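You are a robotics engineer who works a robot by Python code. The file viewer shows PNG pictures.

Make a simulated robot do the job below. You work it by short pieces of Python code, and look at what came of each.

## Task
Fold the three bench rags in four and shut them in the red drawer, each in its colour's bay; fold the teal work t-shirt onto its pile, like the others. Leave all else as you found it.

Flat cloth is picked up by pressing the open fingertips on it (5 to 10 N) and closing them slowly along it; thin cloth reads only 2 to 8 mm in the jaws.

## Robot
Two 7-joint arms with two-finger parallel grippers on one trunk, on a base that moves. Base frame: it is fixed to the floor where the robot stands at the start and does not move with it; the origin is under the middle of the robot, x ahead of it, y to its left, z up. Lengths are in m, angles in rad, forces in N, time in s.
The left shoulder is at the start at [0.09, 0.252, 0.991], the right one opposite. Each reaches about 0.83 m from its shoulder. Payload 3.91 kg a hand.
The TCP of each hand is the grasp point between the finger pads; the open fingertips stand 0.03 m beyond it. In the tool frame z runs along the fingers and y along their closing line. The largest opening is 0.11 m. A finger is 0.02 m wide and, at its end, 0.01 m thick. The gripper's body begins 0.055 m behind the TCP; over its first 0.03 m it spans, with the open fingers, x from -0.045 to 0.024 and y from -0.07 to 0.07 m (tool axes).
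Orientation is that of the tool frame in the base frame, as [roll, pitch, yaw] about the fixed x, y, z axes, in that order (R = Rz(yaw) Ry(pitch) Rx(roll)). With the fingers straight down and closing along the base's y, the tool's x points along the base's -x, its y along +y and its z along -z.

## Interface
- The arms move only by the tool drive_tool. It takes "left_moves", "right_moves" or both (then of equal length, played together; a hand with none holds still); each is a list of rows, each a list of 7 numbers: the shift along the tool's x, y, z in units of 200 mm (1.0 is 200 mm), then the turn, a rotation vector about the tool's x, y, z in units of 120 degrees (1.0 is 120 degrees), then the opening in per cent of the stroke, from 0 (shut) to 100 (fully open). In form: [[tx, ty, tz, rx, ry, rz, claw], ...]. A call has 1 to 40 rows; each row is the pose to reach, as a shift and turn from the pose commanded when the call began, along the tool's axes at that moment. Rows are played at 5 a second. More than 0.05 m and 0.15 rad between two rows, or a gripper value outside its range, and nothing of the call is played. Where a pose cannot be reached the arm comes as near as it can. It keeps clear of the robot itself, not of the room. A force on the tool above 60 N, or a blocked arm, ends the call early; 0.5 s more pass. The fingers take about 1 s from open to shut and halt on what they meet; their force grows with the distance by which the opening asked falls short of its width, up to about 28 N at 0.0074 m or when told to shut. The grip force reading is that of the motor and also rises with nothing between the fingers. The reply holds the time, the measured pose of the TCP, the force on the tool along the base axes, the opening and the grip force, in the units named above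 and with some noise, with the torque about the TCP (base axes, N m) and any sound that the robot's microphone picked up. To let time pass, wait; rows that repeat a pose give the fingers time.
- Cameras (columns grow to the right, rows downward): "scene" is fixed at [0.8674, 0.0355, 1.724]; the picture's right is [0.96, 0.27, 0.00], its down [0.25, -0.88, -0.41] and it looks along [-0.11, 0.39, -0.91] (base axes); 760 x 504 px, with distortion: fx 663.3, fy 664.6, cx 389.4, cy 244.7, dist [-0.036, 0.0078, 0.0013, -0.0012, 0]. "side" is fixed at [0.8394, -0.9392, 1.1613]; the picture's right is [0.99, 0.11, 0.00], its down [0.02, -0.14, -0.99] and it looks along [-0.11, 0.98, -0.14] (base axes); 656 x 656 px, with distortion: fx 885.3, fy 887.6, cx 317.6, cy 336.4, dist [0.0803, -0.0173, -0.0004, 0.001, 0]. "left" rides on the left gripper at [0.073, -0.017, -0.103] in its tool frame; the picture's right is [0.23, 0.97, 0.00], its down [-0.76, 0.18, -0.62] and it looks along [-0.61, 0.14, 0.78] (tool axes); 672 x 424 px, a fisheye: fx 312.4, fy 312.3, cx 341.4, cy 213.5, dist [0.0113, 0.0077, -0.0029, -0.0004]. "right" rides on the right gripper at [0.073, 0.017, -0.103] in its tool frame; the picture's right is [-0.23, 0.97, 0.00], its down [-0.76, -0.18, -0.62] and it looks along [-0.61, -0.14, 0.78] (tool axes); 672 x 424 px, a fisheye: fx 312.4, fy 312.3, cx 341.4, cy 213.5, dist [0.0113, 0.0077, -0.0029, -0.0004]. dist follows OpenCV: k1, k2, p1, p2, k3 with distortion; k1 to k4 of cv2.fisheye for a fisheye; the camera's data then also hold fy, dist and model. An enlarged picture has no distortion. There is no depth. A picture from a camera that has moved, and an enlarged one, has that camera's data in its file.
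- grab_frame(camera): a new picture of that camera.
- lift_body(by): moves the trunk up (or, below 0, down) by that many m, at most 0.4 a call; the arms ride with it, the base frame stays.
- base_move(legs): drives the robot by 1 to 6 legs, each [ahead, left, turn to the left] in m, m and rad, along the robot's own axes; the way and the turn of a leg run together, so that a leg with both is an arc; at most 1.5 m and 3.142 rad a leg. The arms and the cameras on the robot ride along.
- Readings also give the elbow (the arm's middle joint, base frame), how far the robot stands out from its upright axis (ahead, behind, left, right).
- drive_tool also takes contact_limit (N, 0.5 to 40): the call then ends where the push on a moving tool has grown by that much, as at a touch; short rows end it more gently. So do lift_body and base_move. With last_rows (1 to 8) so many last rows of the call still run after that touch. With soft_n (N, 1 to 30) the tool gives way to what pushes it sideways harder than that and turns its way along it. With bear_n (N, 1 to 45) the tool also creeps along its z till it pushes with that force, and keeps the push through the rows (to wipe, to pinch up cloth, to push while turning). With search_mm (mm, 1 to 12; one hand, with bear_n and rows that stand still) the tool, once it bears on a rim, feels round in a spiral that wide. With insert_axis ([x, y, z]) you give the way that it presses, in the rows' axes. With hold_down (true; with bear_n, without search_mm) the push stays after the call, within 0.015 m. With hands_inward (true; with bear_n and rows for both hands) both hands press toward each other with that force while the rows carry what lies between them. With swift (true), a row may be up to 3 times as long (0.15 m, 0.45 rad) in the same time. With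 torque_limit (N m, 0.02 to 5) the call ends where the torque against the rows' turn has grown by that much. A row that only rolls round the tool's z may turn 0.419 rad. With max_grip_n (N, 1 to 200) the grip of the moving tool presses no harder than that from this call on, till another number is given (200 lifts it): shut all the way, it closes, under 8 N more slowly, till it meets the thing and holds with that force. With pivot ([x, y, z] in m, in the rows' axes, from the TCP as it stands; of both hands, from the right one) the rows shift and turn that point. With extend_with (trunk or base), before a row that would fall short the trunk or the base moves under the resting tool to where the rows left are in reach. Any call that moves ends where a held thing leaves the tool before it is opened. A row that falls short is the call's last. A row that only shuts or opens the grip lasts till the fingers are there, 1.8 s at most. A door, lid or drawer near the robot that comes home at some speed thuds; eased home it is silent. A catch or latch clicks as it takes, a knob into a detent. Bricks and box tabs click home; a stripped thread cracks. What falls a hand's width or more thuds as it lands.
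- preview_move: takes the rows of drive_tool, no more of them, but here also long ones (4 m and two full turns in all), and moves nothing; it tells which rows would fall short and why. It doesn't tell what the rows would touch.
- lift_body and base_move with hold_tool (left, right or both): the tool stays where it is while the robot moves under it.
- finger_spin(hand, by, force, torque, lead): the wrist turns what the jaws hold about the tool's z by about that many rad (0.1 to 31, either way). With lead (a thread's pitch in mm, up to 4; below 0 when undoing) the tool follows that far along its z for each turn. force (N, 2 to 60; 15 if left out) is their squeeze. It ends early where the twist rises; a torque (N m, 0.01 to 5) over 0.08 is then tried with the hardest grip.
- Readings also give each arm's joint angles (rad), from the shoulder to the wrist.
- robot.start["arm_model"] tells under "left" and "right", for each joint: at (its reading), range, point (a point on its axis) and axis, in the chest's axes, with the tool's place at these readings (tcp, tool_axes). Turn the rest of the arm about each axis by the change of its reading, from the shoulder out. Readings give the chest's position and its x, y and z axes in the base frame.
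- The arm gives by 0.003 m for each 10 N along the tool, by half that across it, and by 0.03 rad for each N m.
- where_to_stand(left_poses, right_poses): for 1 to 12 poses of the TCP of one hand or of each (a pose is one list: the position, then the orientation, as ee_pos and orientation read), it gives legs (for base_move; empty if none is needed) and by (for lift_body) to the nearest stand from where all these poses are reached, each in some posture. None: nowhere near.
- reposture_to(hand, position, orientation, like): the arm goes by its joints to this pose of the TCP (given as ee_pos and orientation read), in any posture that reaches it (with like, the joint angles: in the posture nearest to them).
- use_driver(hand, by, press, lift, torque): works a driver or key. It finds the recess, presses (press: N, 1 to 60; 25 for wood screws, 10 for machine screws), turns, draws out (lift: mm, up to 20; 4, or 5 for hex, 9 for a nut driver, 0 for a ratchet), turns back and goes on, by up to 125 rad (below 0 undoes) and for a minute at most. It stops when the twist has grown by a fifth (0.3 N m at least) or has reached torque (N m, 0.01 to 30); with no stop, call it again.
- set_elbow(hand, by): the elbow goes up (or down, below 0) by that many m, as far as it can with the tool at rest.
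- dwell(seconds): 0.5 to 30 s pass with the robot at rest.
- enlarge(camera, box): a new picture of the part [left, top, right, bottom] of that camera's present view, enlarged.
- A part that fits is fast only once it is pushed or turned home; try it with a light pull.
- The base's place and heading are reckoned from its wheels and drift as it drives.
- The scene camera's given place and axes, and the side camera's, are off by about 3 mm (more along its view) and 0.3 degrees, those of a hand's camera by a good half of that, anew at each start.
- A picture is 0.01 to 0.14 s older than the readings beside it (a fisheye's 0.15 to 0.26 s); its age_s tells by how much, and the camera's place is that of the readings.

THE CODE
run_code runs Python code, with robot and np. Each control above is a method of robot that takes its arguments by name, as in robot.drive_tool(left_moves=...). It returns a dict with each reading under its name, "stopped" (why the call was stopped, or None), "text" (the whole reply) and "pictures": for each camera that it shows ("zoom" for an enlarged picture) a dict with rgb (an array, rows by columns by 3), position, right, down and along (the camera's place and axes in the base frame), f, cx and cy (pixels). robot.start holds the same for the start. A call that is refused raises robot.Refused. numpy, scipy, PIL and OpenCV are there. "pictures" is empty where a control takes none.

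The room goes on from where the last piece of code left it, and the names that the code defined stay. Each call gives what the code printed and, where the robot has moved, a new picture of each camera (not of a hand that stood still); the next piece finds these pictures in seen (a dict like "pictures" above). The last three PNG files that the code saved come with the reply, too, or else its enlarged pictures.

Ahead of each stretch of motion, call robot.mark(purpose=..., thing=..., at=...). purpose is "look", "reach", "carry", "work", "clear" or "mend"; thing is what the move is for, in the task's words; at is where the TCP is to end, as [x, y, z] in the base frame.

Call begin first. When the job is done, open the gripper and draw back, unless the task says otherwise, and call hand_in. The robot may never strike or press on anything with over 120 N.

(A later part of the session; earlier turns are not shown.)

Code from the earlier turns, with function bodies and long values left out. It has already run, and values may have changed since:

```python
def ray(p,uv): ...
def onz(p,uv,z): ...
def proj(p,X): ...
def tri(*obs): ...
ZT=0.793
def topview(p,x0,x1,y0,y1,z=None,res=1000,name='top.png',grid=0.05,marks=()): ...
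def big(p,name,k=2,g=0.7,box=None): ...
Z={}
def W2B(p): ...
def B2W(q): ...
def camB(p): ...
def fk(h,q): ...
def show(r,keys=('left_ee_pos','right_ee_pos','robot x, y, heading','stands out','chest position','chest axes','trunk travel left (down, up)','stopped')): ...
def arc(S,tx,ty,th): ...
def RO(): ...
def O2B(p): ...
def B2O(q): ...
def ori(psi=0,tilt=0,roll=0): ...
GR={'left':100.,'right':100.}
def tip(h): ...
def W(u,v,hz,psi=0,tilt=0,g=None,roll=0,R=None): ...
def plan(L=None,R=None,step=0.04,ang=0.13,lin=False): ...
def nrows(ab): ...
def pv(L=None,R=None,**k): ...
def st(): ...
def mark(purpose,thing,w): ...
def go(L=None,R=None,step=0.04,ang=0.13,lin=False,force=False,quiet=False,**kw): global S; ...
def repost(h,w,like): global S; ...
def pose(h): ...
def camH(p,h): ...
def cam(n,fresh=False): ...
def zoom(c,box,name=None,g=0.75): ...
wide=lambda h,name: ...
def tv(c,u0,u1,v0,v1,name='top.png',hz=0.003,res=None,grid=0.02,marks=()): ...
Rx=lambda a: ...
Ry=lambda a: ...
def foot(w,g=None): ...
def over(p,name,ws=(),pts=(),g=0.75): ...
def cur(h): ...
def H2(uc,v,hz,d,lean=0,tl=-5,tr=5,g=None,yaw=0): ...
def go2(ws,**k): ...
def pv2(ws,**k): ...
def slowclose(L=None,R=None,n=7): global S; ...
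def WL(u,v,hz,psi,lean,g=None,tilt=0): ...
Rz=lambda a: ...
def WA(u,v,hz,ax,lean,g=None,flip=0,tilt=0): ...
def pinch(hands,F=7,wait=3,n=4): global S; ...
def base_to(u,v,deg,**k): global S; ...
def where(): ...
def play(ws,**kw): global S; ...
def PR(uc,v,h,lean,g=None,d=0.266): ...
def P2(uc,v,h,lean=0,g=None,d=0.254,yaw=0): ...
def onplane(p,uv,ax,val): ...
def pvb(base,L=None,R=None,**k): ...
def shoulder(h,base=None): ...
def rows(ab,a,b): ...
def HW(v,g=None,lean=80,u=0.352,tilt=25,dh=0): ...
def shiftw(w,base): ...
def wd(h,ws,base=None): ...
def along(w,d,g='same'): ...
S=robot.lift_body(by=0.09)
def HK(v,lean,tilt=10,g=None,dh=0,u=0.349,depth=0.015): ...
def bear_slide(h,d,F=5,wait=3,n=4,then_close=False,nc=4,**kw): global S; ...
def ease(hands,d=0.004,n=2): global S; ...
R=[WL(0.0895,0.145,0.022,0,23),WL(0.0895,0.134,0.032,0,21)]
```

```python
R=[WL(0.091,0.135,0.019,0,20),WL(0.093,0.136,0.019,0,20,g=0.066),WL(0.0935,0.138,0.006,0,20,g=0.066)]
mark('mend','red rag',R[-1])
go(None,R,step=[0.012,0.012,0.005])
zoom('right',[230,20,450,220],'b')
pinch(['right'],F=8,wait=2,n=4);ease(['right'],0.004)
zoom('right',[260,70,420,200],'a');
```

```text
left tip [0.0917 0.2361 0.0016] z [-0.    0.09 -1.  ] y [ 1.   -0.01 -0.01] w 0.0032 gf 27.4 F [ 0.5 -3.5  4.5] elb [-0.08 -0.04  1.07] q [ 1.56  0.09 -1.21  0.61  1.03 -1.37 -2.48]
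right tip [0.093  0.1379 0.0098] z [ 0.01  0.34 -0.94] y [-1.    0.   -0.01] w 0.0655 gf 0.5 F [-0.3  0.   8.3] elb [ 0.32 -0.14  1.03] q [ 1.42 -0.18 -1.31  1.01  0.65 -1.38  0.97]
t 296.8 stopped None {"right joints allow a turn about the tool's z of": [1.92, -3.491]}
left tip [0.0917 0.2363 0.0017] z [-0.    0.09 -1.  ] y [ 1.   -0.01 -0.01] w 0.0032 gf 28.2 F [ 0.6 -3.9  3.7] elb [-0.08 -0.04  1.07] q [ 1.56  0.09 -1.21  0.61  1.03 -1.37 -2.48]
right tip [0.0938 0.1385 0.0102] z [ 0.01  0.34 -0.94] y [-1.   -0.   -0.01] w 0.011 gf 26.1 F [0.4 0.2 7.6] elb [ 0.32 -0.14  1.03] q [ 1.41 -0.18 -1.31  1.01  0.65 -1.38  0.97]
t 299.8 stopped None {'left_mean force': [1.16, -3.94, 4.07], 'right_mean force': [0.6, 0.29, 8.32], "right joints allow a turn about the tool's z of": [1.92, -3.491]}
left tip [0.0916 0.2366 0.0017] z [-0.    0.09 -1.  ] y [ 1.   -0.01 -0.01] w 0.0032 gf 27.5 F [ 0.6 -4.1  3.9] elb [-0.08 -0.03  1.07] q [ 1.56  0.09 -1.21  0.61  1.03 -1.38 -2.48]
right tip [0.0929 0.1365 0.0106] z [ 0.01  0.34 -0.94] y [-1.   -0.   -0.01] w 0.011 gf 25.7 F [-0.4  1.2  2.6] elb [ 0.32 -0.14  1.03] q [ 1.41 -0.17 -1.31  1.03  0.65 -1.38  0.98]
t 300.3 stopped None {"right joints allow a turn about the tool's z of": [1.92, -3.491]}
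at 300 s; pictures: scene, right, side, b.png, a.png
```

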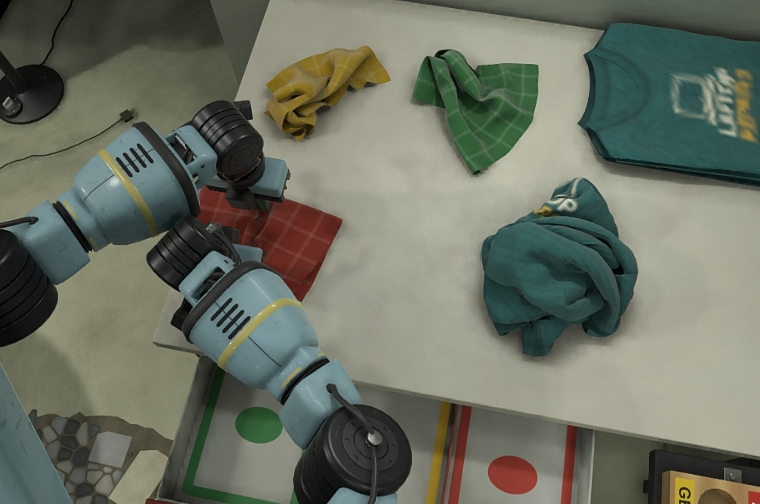

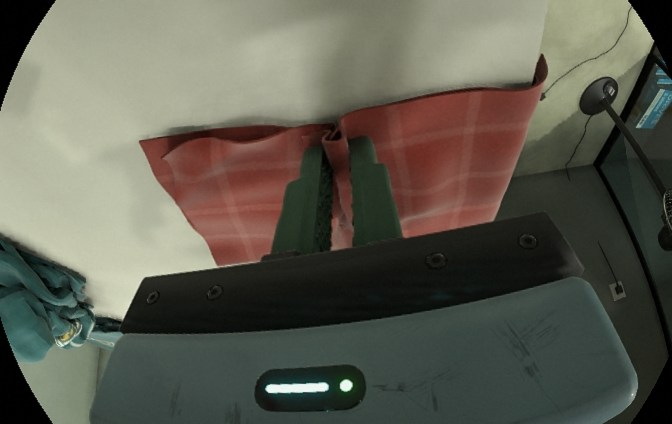

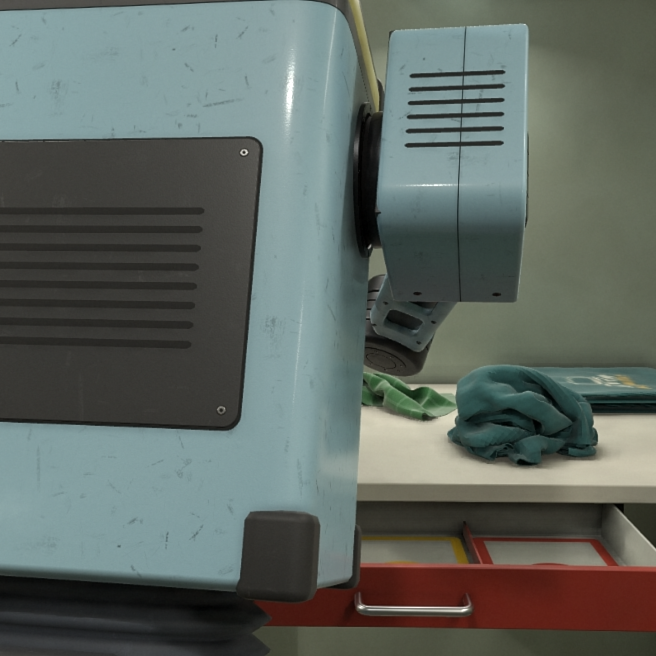

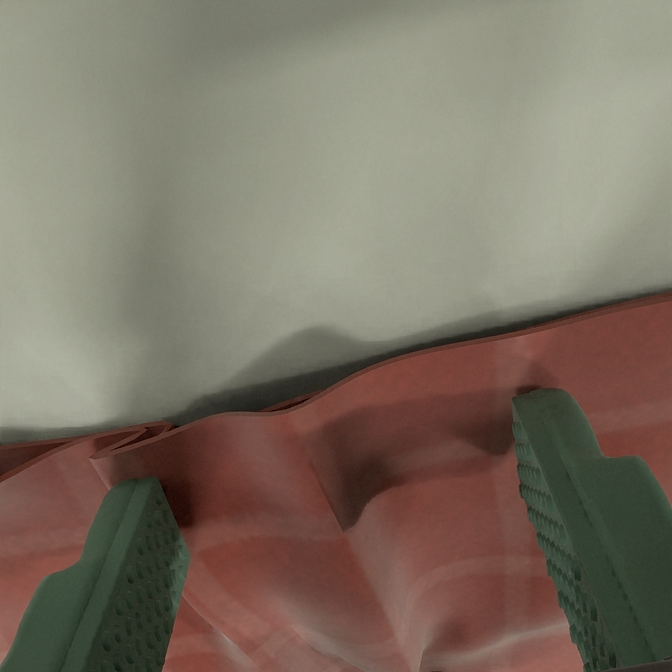

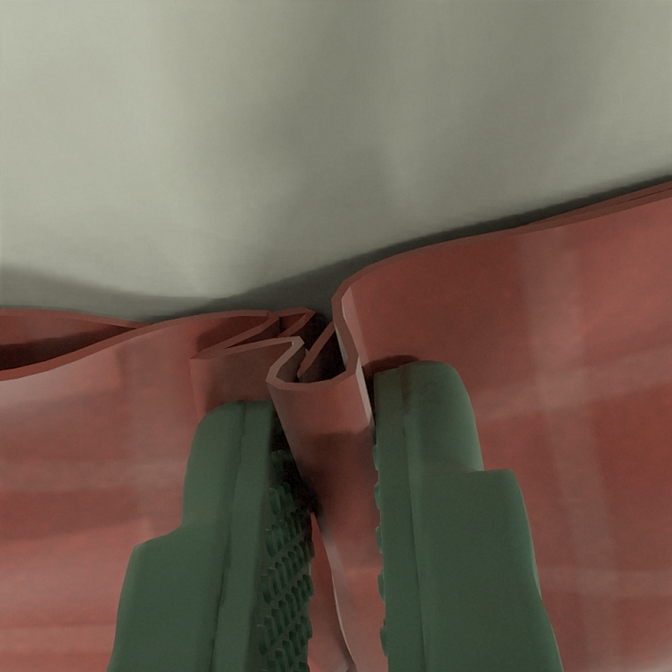

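```python
def QP(u,v,h,yaw,d=0.11,tl=-5,tr=20,lean=0,g=None,dhr=0):
    "pair on a fold line; yaw 0: line along u; tl,tr>0: fingers point inward"
    Y=Rz(yaw);e=Y[:,0]*d/2
    return (W(u-e[0],v-e[1],h,R=Y@Rx(lean)@ori(-90,tl),g=g),W(u+e[0],v+e[1],h+dhr,R=Y@Rx(lean)@ori(90,tr),g=g))
ws=[QP(0.092,0.185,0.04,-90,0.104,dhr=0.006),QP(0.093,0.18,0.10,-90,0.11,tl=-4,tr=18,dhr=0.002),QP(0.105,0.165,0.155,-85,0.112,tl=-2,tr=16)]
print(pv2(ws,step=0.025))
mark('work','red rag',ws[-1][0])
go2(ws,step=0.025)
zoom('right',[250,20,430,200],'a');zoom('left',[260,20,440,200],'b');
```

```text
(7, 'every row is in reach')
left tip [0.0995 0.2194 0.1543] z [ 0.    0.03 -1.  ] y [1.   0.08 0.  ] w 0.0032 gf 28.1 F [ 1.4 -7.2  2.3] elb [-0.11 -0.02  1.13] q [ 1.72  0.18 -1.1   0.89  1.11 -1.73 -2.26]
right tip [0.1108 0.1094 0.154 ] z [-0.02  0.27 -0.96] y [-1.   -0.09 -0.  ] w 0.011 gf 25.7 F [-1.   3.8 -1. ] elb [ 0.36 -0.12  1.08] q [ 1.58 -0.08 -1.15  1.34  0.86 -1.73  0.94]
t 302.2 stopped None {"left joints allow a turn about the tool's z of": [0.698, -4.712], "right joints allow a turn about the tool's z of": [1.571, -3.316]}
at 304 s; pictures: scene, right, left, side, a.png, b.png
```

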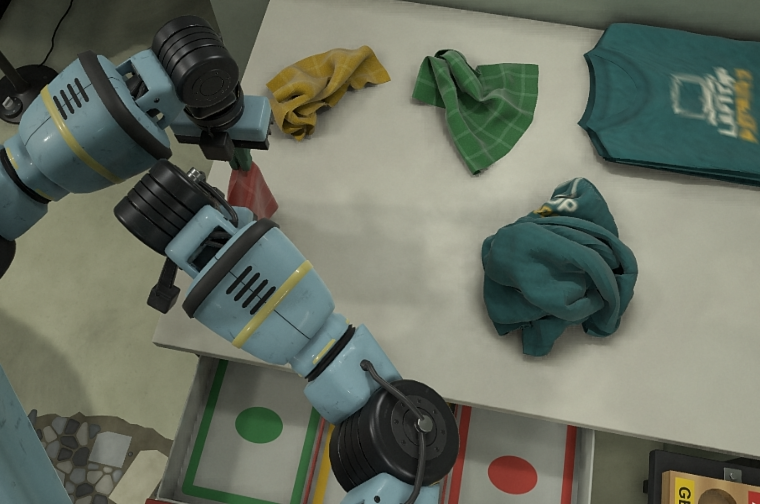

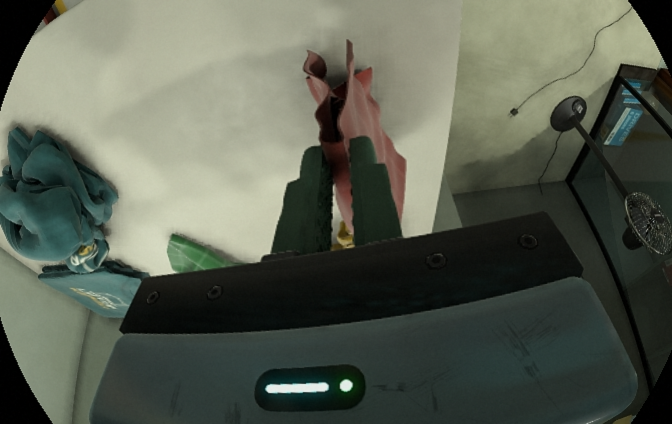

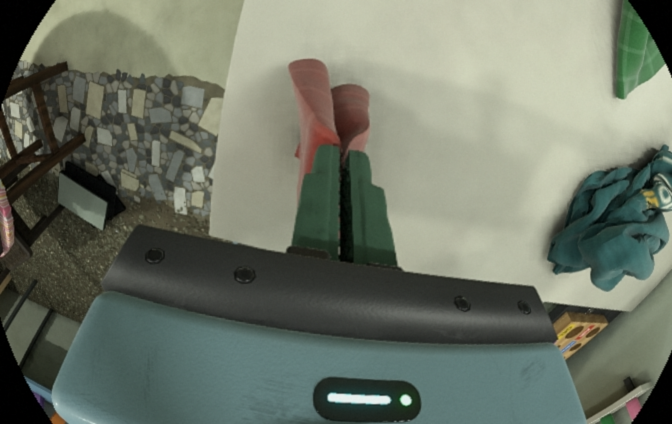

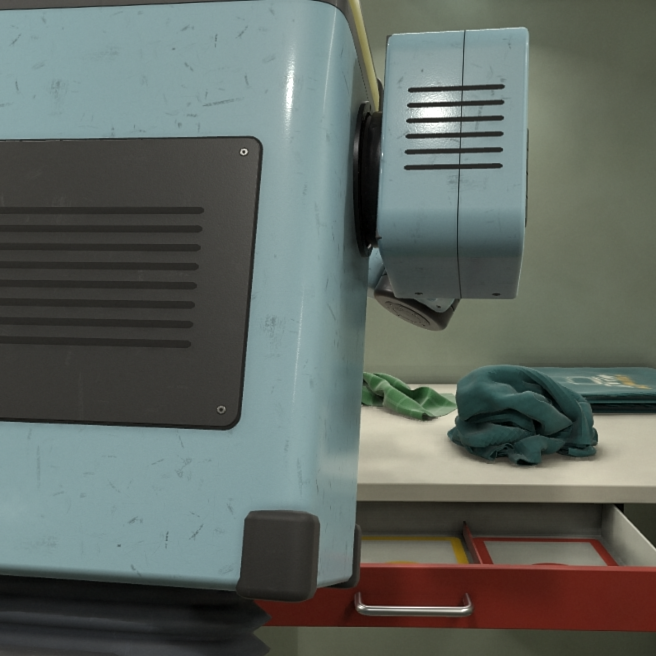

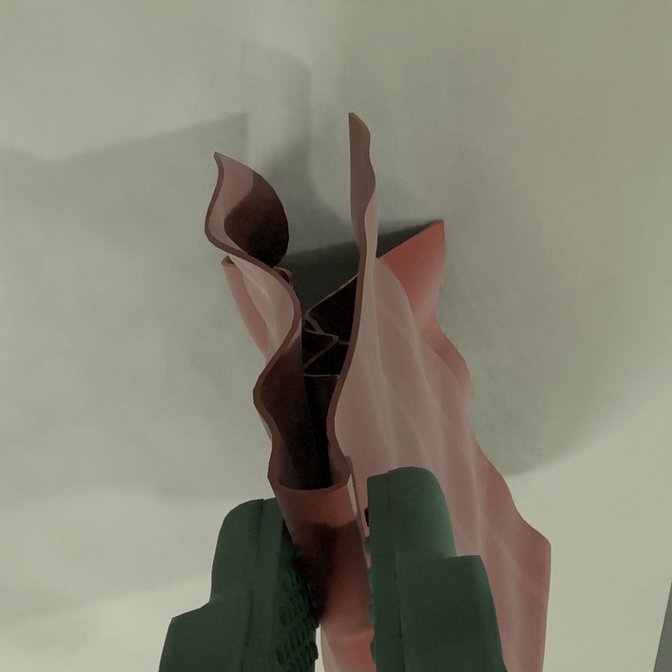

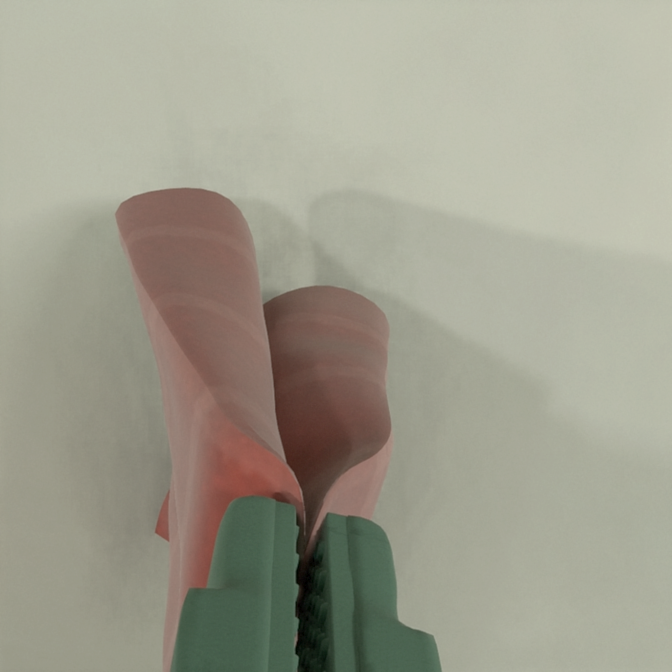

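```python
a,b=Z['a'],Z['b']
for z in(0.0,0.01,0.02): print('B corner',onz(a,(443,220),ZT+z).round(3),'other',onz(a,(224,262),ZT+z).round(3))
for z in(0.025,0.035,0.045): print('T corners',onz(a,(352,113),ZT+z).round(3),onz(a,(217,153),ZT+z).round(3),'fold ends',onz(b,(185,190),ZT+z).round(3),onz(b,(330,288),ZT+z).round(3))
print('B corner tri',tri((a,(443,220)),(b,(156,533))))
zoom('scene',[170,110,330,260],'c');
```

```text
B corner [0.078 0.143 0.793] other [0.14  0.145 0.793]
B corner [0.079 0.138 0.803] other [0.138 0.139 0.803]
B corner [0.08  0.133 0.813] other [0.137 0.134 0.813]
T corners [0.1   0.102 0.818] [0.132 0.106 0.818] fold ends [0.063 0.241 0.818] [0.104 0.231 0.818]
T corners [0.1   0.098 0.828] [0.131 0.101 0.828] fold ends [0.064 0.243 0.828] [0.103 0.233 0.828]
T corners [0.1   0.094 0.838] [0.13  0.097 0.838] fold ends [0.064 0.245 0.838] [0.102 0.235 0.838]
B corner tri (array([0.078, 0.14 , 0.799]), [0.0011, 0.0011])
at 304 s; pictures: c.png
```

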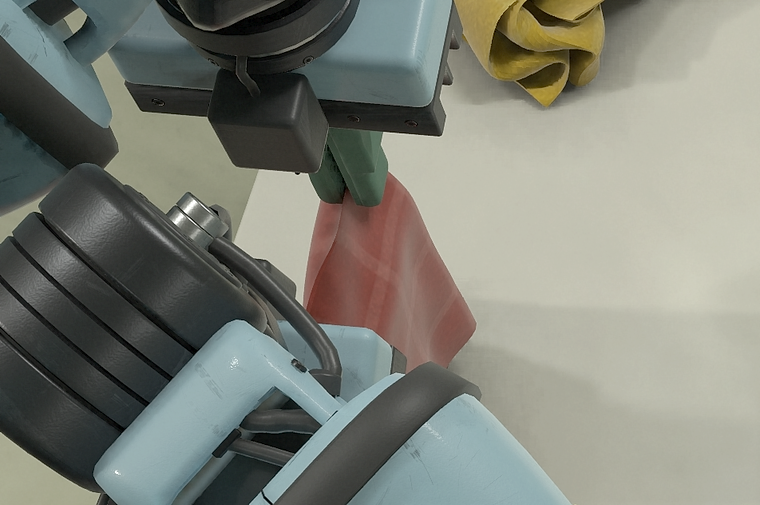

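```python
ws=[QP(0.14,0.14,0.135,-80,0.104,tl=-2,tr=16,lean=3),QP(0.185,0.115,0.085,-78,0.104,tl=-2,tr=16,lean=5),QP(0.225,0.10,0.016,-78,0.104,tl=-2,tr=16,lean=5)]
print(pv2(ws,step=0.025))
mark('mend','red rag',ws[-1][0])
go2(ws,step=0.025)
zoom('right',[250,20,600,260],'a');zoom('left',[100,20,440,260],'b');
```

```text
(9, 'every row is in reach')
left tip [0.214  0.1531 0.0155] z [ 0.07  0.06 -1.  ] y [0.97 0.21 0.09] w 0.0032 gf 28.3 F [ 1.  -3.4  2.4] elb [-0.06 -0.05  1.05] q [ 1.49 -0.   -1.19  0.88  0.98 -1.46 -1.95]
right tip [0.2358 0.049  0.0152] z [ 0.02  0.28 -0.96] y [-0.97 -0.21 -0.08] w 0.011 gf 25.1 F [-0.6  0.5 -0.1] elb [ 0.48 -0.18  1.  ] q [ 1.31  0.34 -1.28  1.71  0.73 -1.56  0.84]
t 306.1 stopped None {"left joints allow a turn about the tool's z of": [1.047, -5.236], "right joints allow a turn about the tool's z of": [2.967, -4.363]}
at 306 s; pictures: scene, right, left, side, a.png, b.png
```

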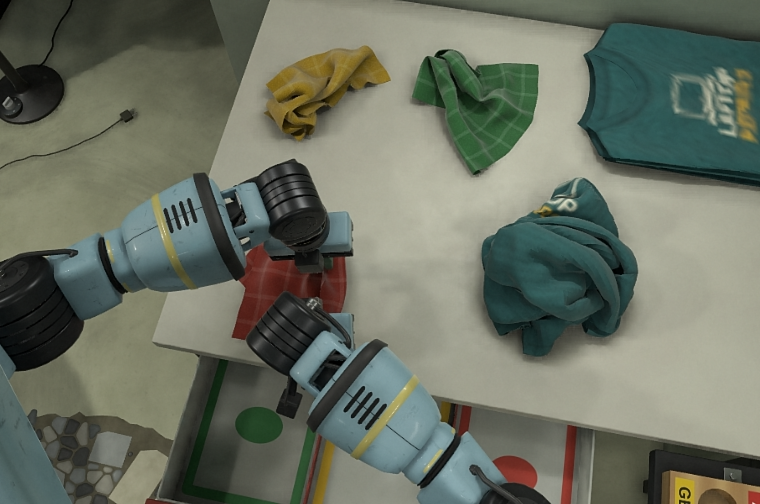

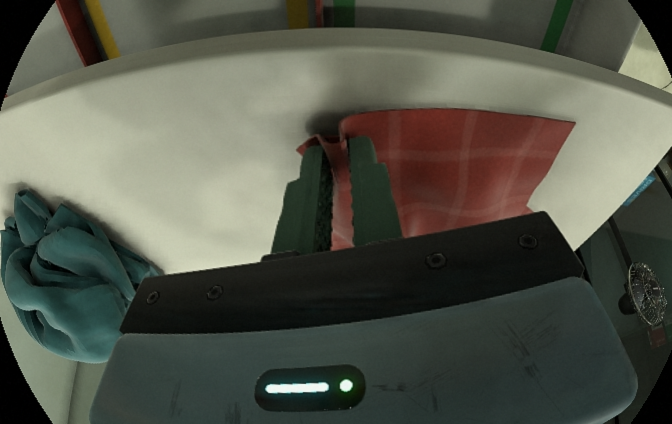

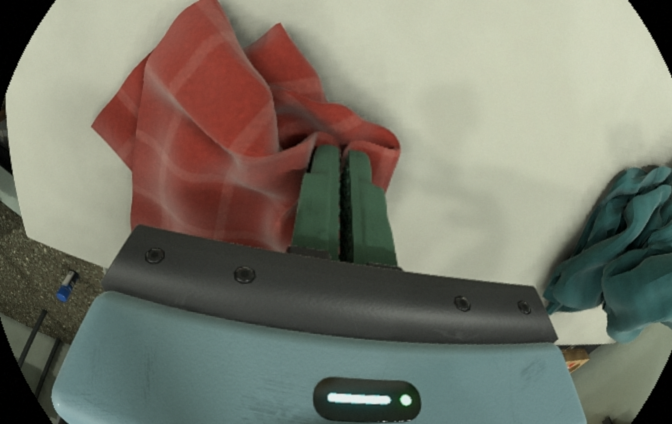

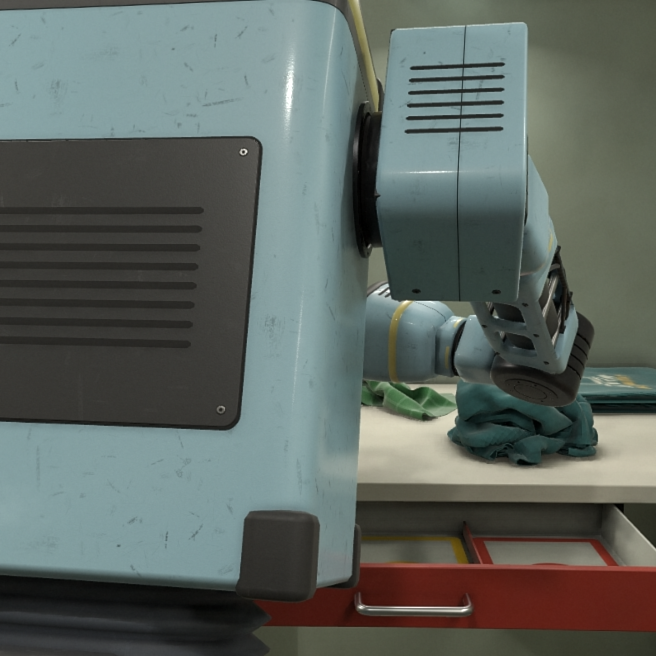

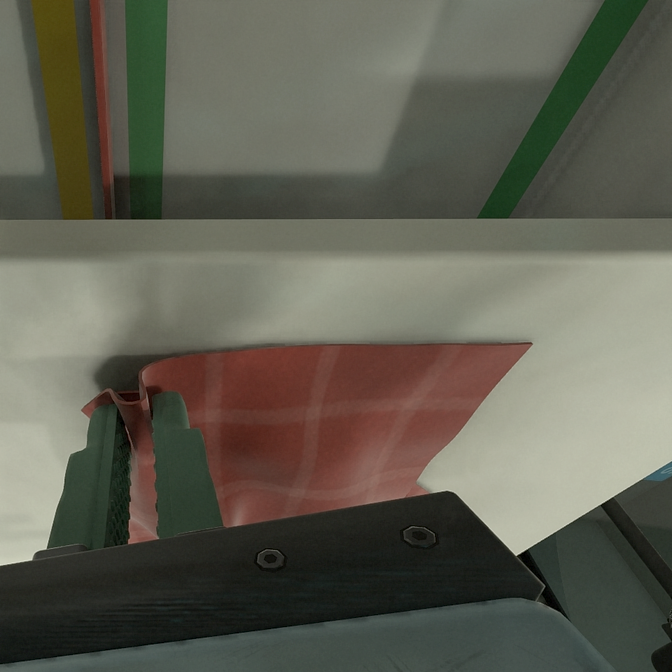

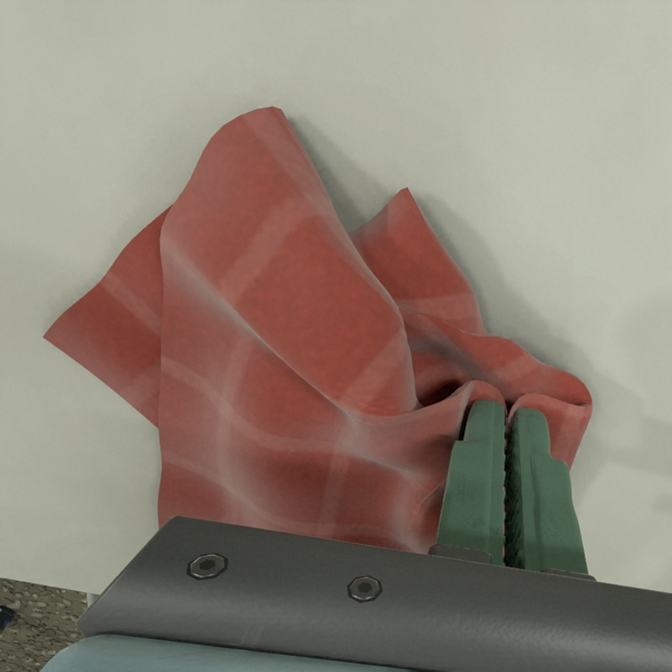

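```python
a,b=Z['a'],Z['b']
print('T corner',onz(a,(532,344),ZT+0.002).round(3),'hem',onz(a,(400,343),ZT+0.002).round(3),'end edge',onz(a,(470,418),ZT+0.002).round(3),onz(a,(420,480),ZT+0.004).round(3))
print('B corner',onz(b,(44,338),ZT+0.002).round(3),'edge1',onz(b,(165,208),ZT+0.002).round(3),'edge2',onz(b,(157,424),ZT+0.002).round(3),'T edge',onz(b,(160,380),ZT+0.005).round(3),onz(b,(163,260),ZT+0.005).round(3),'fold end',onz(b,(270,108),ZT+0.01).round(3))
tv('left',0.0,0.28,0.02,0.28,'b.png');
```

```text
T corner [0.108 0.024 0.795] hem [0.151 0.023 0.795] end edge [0.106 0.057 0.795] [0.106 0.095 0.797]
B corner [0.075 0.121 0.795] edge1 [0.105 0.171 0.795] edge2 [0.104 0.102 0.795] T edge [0.106 0.121 0.798] [0.107 0.159 0.798] fold end [0.129 0.204 0.803]
at 306 s; pictures: b.png
```

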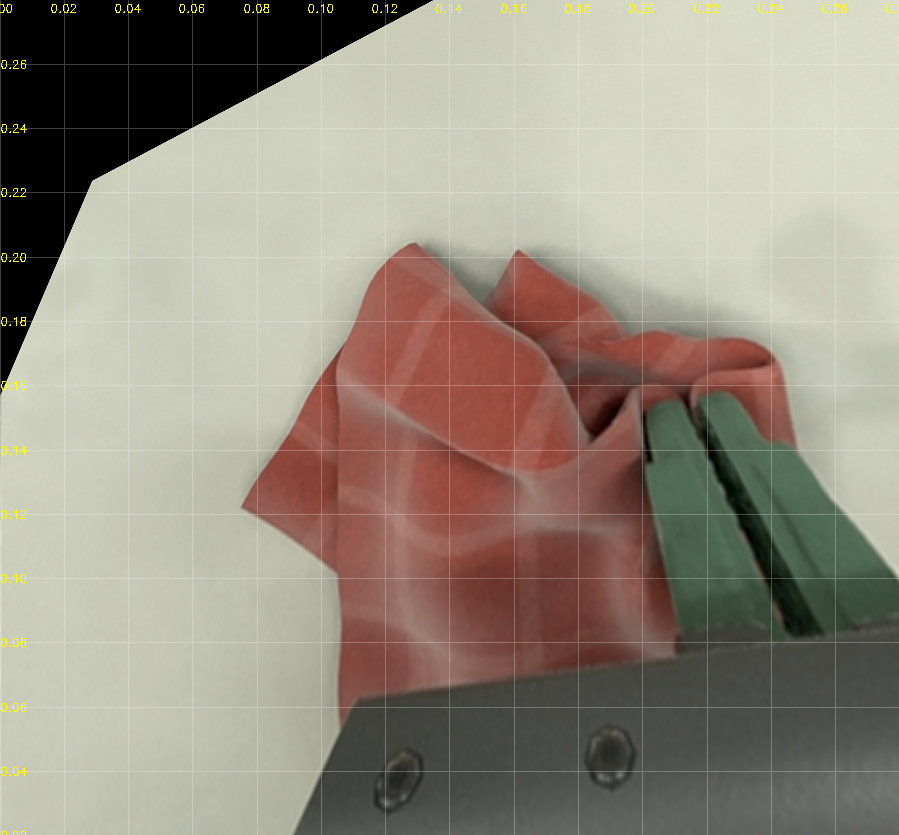

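```python
q1=QP(0.225,0.10,0.019,-78,0.104,tl=-2,tr=16,lean=5,g=0.03);q2=QP(0.22,0.10,0.06,-78,0.11,tl=-2,tr=16,lean=5,g=0.042)
L=[q1[0],q2[0],W(0.12,0.19,0.09,-120,0),W(0.05,0.2,0.10,-75,0),W(0.02,0.19,0.10,-40,0,g=0.042)]
R=[q1[1],q2[1],WL(0.19,0.04,0.06,6,10),WL(0.15,0.037,0.045,2,4),WL(0.138,0.037,0.03,0,2,g=0.042)]
print(pv(L,R))
mark('mend','red rag',R[-1])
go(L,R)
tv('right',0.03,0.25,-0.01,0.2,'c.png');
```

```text
(20, 'every row is in reach')
left tip [0.0197 0.1903 0.0994] z [ 0. -0. -1.] y [-0.77  0.64 -0.01] w 0.042 gf 0.0 F [-0.2 -0.8  0.7] elb [-0.18 -0.04  1.05] q [ 1.42  0.34 -0.8   1.21  0.88 -1.86  0.05]
right tip [0.1377 0.037  0.0296] z [ 0.01  0.04 -1.  ] y [-1.   -0.01 -0.01] w 0.042 gf 0.0 F [-0.5  0.5 -0.3] elb [ 0.38 -0.15  1.01] q [ 1.35  0.01 -1.22  1.39  0.88 -1.74  1.02]
t 310.5 stopped None {"left joints allow a turn about the tool's z of": [3.142, -3.142], "right joints allow a turn about the tool's z of": [2.269, -4.189]}
at 310 s; pictures: scene, right, left, side, c.png
```

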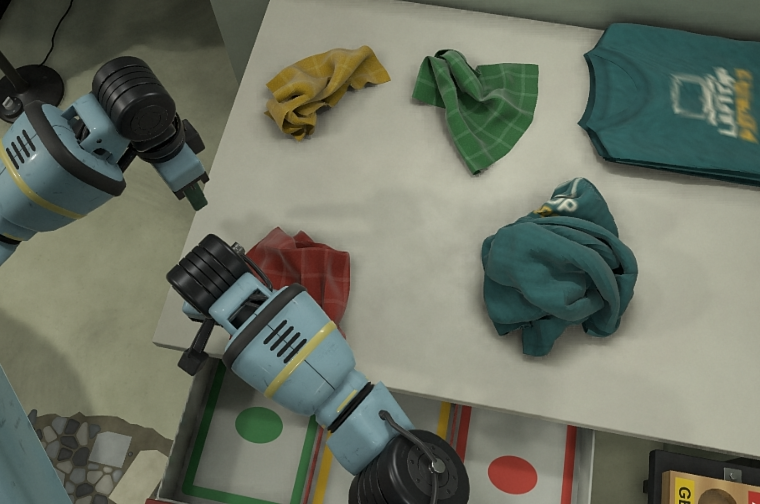

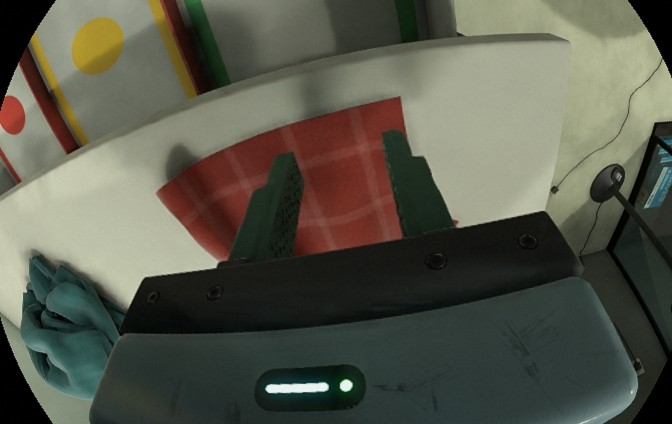

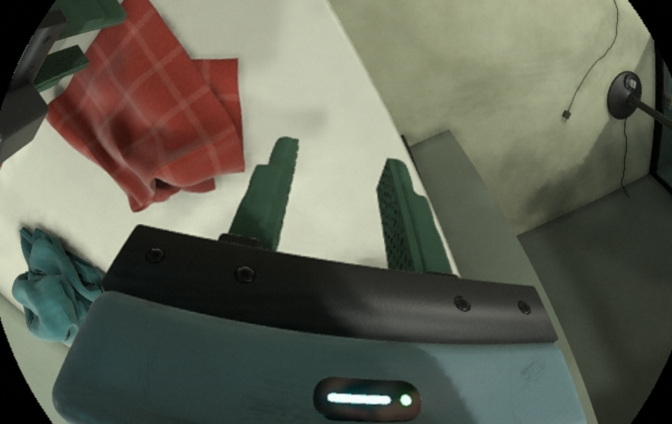

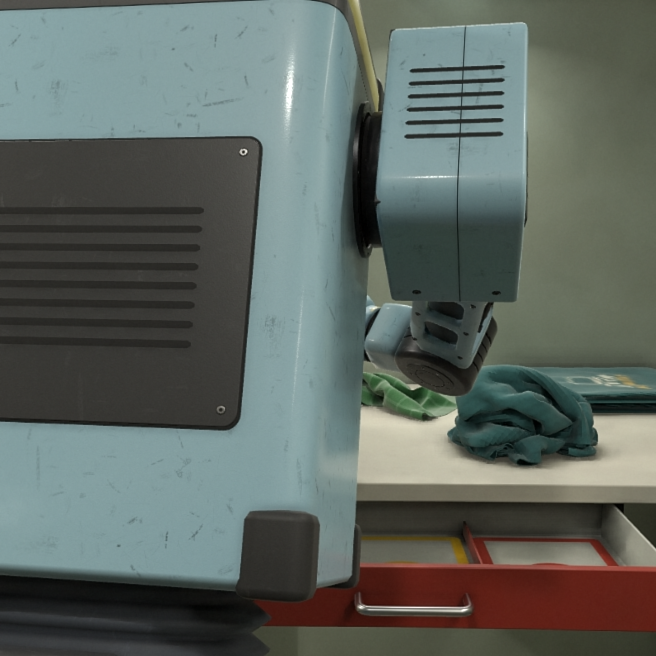

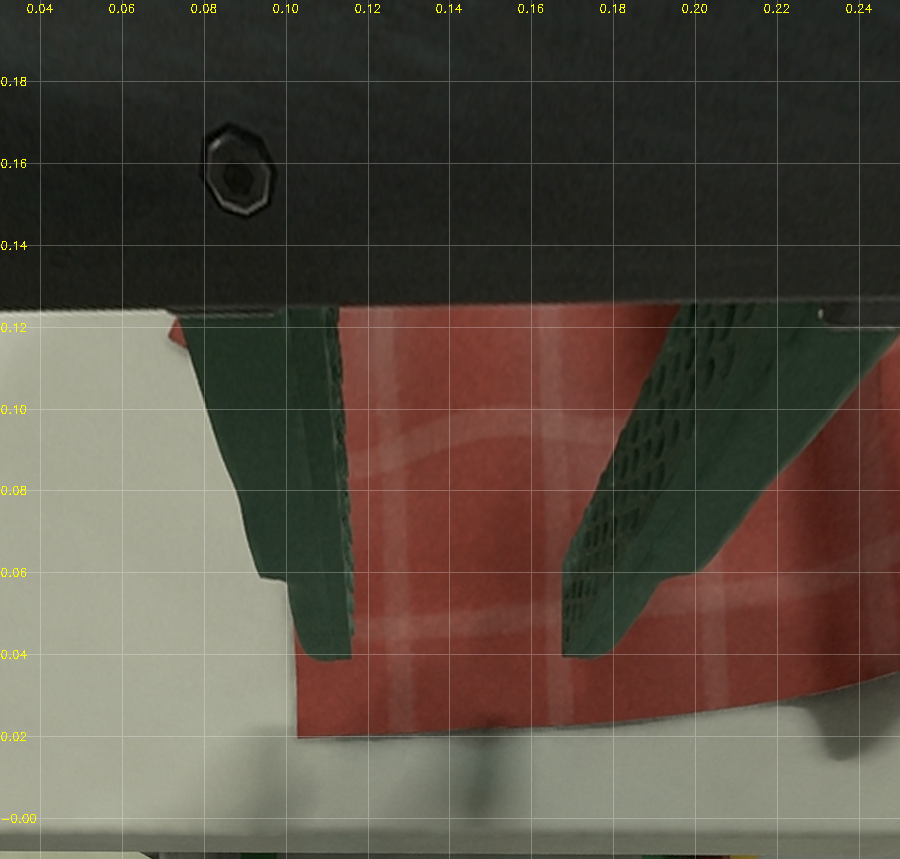

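```python
def take(hands,F=7,n=3):
    global S
    kw={}
    for h in hands:
        g=GR[h];kw[h+'_moves']=[[0]*6+[g]]*2+[[0]*6+[float(x)] for x in np.linspace(g,14,n+1)[1:]]+[[0]*7]
    S=robot.drive_tool(**kw,bear_n=F)
    print('pressed',[(h,round(tip(h)[2]-ZT,4),S[h+'_wrist_force'][2],S[h+'_width']) for h in hands])
    for h in hands: GR[h]=0.
    ease(hands,0.004)
w=W(0.1325,0.034,0.003,1,0,g=0.042)
go(None,[w],step=0.015,quiet=True)
take(['right'])
if S['right_width']>0.001:
    R=[WL(0.15,0.035,0.04,10,0),WL(0.21,0.04,0.075,35,0),WL(0.28,0.055,0.09,55,0)]
    L=[None,W(0.05,0.16,0.08,-35,0),W(0.10,0.118,0.055,-31,0)]
    mark('mend','red rag',R[-1])
    go(L,R,step=0.03)
    tv('left',0.0,0.28,0.0,0.26,'b.png');
```

```text
pressed [('right', np.float64(0.0029), 8.0, 0.0049)]
left tip [0.0198 0.1898 0.0994] z [ 0.   -0.01 -1.  ] y [-0.77  0.64 -0.01] w 0.042 gf 0.0 F [-0.2 -1.1  0.4] elb [-0.18 -0.04  1.05] q [ 1.42  0.34 -0.8   1.21  0.88 -1.87  0.04]
right tip [0.1323 0.0349 0.0034] z [-0. -0. -1.] y [-1.   -0.01  0.  ] w 0.0026 gf 27.6 F [-0.7  0.4 -0.2] elb [ 0.37 -0.15  1.  ] q [ 1.32 -0.02 -1.22  1.31  0.88 -1.7   0.98]
t 318.8 stopped None {"right joints allow a turn about the tool's z of": [2.269, -4.014]}
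left tip [0.0996 0.1191 0.0557] z [ 0.  0. -1.] y [-0.86  0.52 -0.  ] w 0.042 gf 0.0 F [-0.1 -0.7  0.2] elb [-0.15 -0.06  1.01] q [ 1.31  0.26 -0.9   1.4   0.86 -1.84  0.45]
right tip [0.28   0.0538 0.0893] z [-0.  0. -1.] y [-0.57 -0.82 -0.  ] w 0.0026 gf 28.4 F [-0.3 -0.2 -0.3] elb [ 0.5  -0.16  1.06] q [ 1.49  0.36 -1.18  1.56  1.14 -1.77 -0.06]
t 321.5 stopped None {"left joints allow a turn about the tool's z of": [3.665, -2.793], "right joints allow a turn about the tool's z of": [3.142, -2.967]}
at 322 s; pictures: scene, right, left, side, b.png
```

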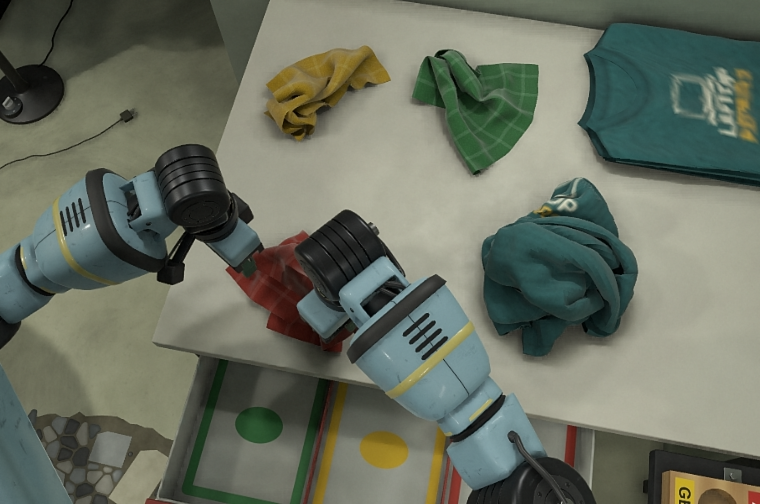

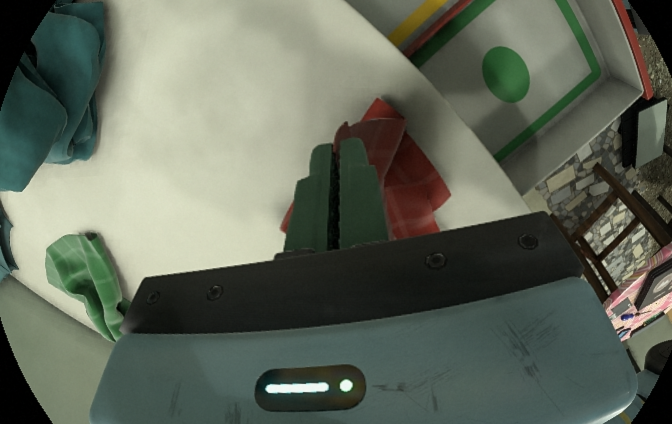

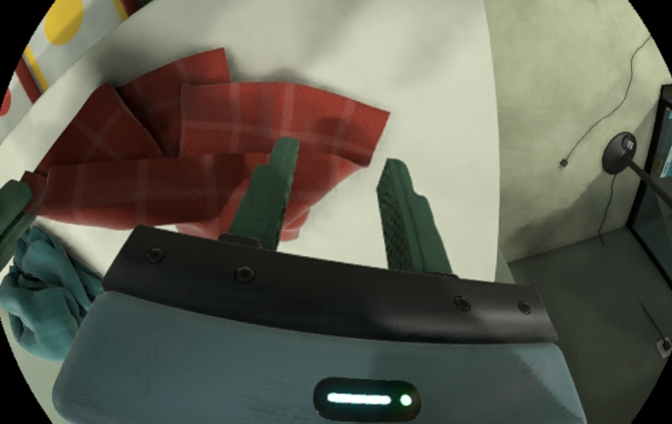

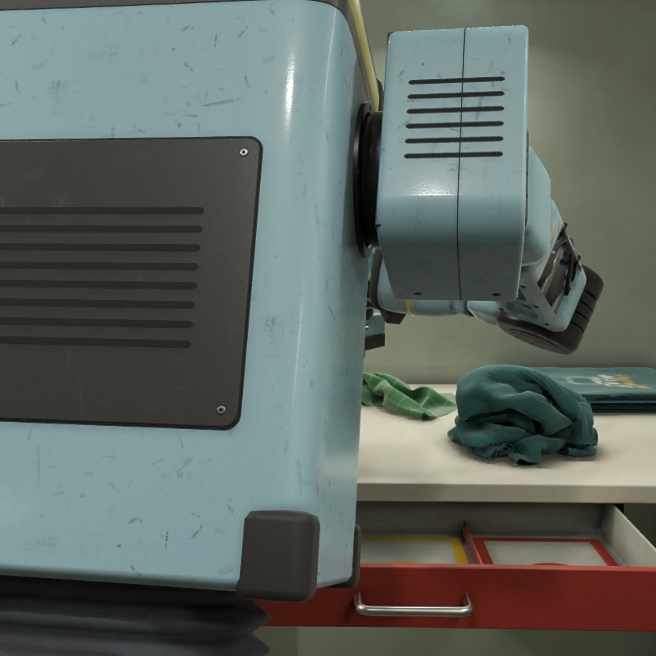

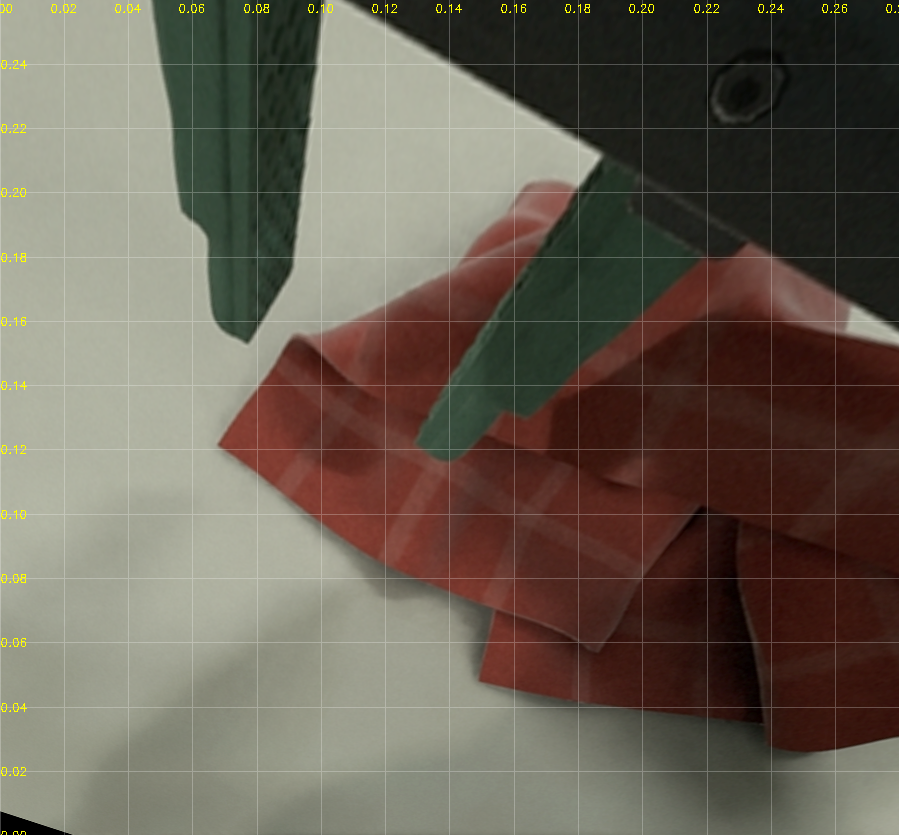

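```python
w=W(0.099,0.1155,0.003,-35,0,g=0.042)
mark('mend','red rag',w)
go([w],None,step=0.02,quiet=True)
take(['left'],F=8)
zoom('left',[230,60,450,230],'b');
```

```text
pressed [('left', np.float64(-0.0006), 7.9, 0.0043)]
left tip [0.0988 0.1142 0.    ] z [-0. -0. -1.] y [-0.82  0.58  0.  ] w 0.0035 gf 4.0 F [ 0.2 -0.6  1.2] elb [-0.15 -0.07  0.99] q [ 1.24  0.26 -0.95  1.33  0.82 -1.73  0.35]
right tip [0.2799 0.0541 0.0897] z [-0.  0. -1.] y [-0.57 -0.82 -0.  ] w 0.0026 gf 28.1 F [-0.2 -0.2 -0.2] elb [ 0.5  -0.16  1.06] q [ 1.49  0.36 -1.18  1.56  1.14 -1.77 -0.06]
t 330.0 stopped None {"left joints allow a turn about the tool's z of": [3.491, -3.142]}
at 330 s; pictures: scene, left, side, b.png
```

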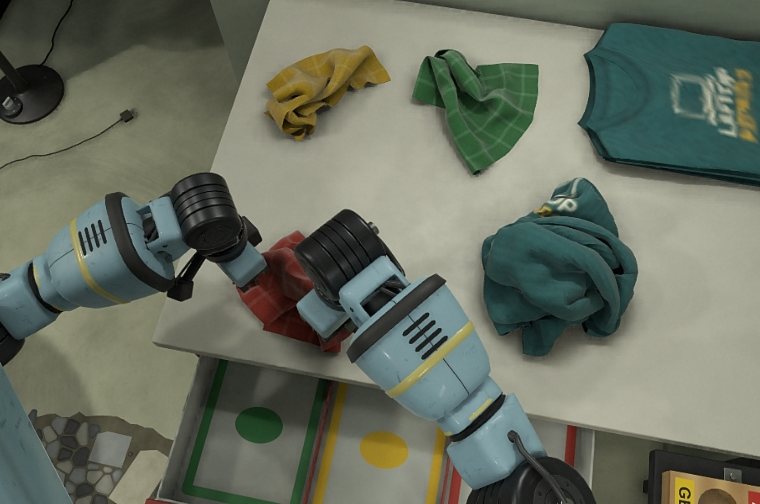

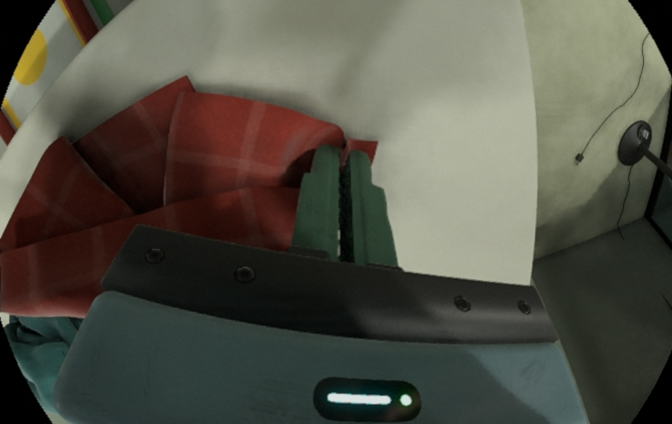

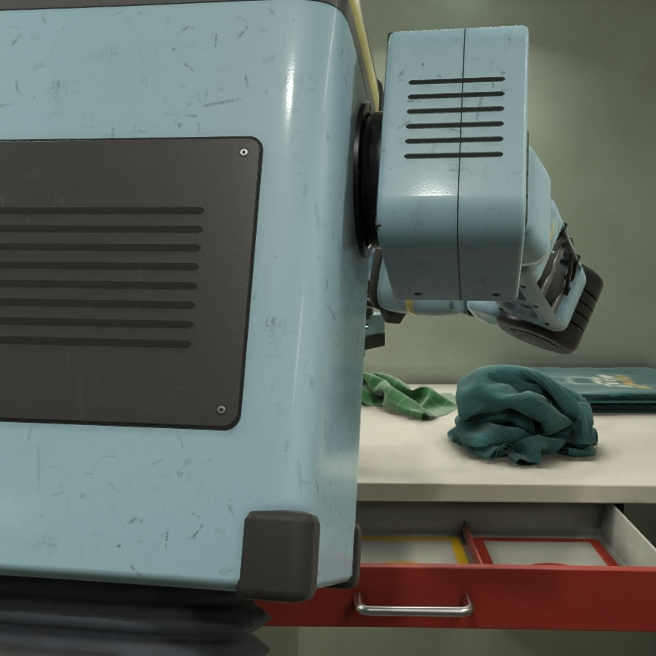

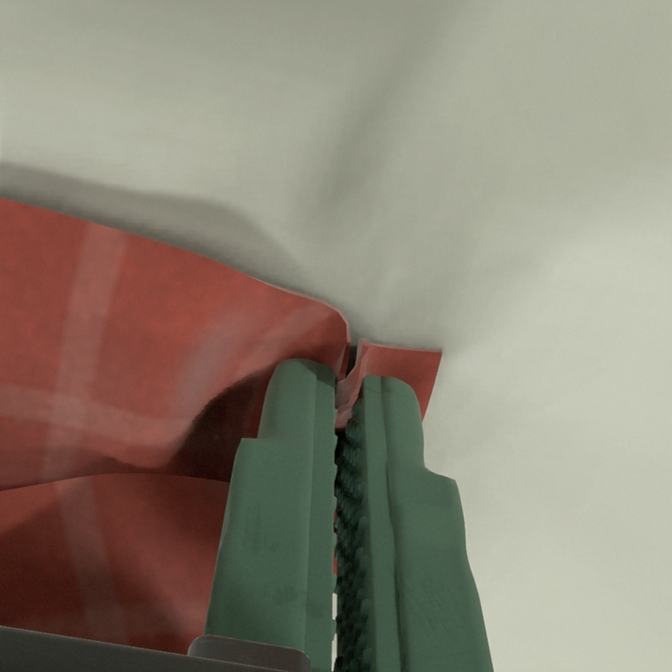

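```python
ease(['left'],0.003)
L=[W(0.085,0.11,0.05,-50,0),W(0.055,0.09,0.14,-80,0)];R=[WL(0.285,0.055,0.12,65,0),WL(0.292,0.06,0.18,80,0)]
ws=[P2(0.165,0.03,0.25,15,d=0.255),P2(0.165,-0.045,0.225,12,d=0.258)]
L+=[w[0] for w in ws];R+=[w[1] for w in ws]
print(pv(L,R))
mark('mend','red rag',L[-1])
if S['left_finger_force']>20: go(L,R,step=0.035)
zoom('right',[230,20,450,220],'a');zoom('left',[230,10,450,220],'b');
```

```text
left tip [0.0988 0.1153 0.0029] z [-0. -0. -1.] y [-0.82  0.58  0.  ] w 0.0032 gf 3.0 F [-0.3 -0.8  0.4] elb [-0.15 -0.07  0.99] q [ 1.25  0.26 -0.95  1.33  0.82 -1.74  0.35]
right tip [0.2799 0.0542 0.0897] z [-0.  0. -1.] y [-0.57 -0.82 -0.  ] w 0.0026 gf 28.2 F [-0.2 -0.2 -0.3] elb [ 0.5  -0.16  1.06] q [ 1.49  0.36 -1.18  1.56  1.14 -1.77 -0.06]
t 331.0 stopped None {"left joints allow a turn about the tool's z of": [3.491, -3.142]}
(12, 'every row is in reach')
at 331 s; pictures: scene, side, a.png, b.png
```

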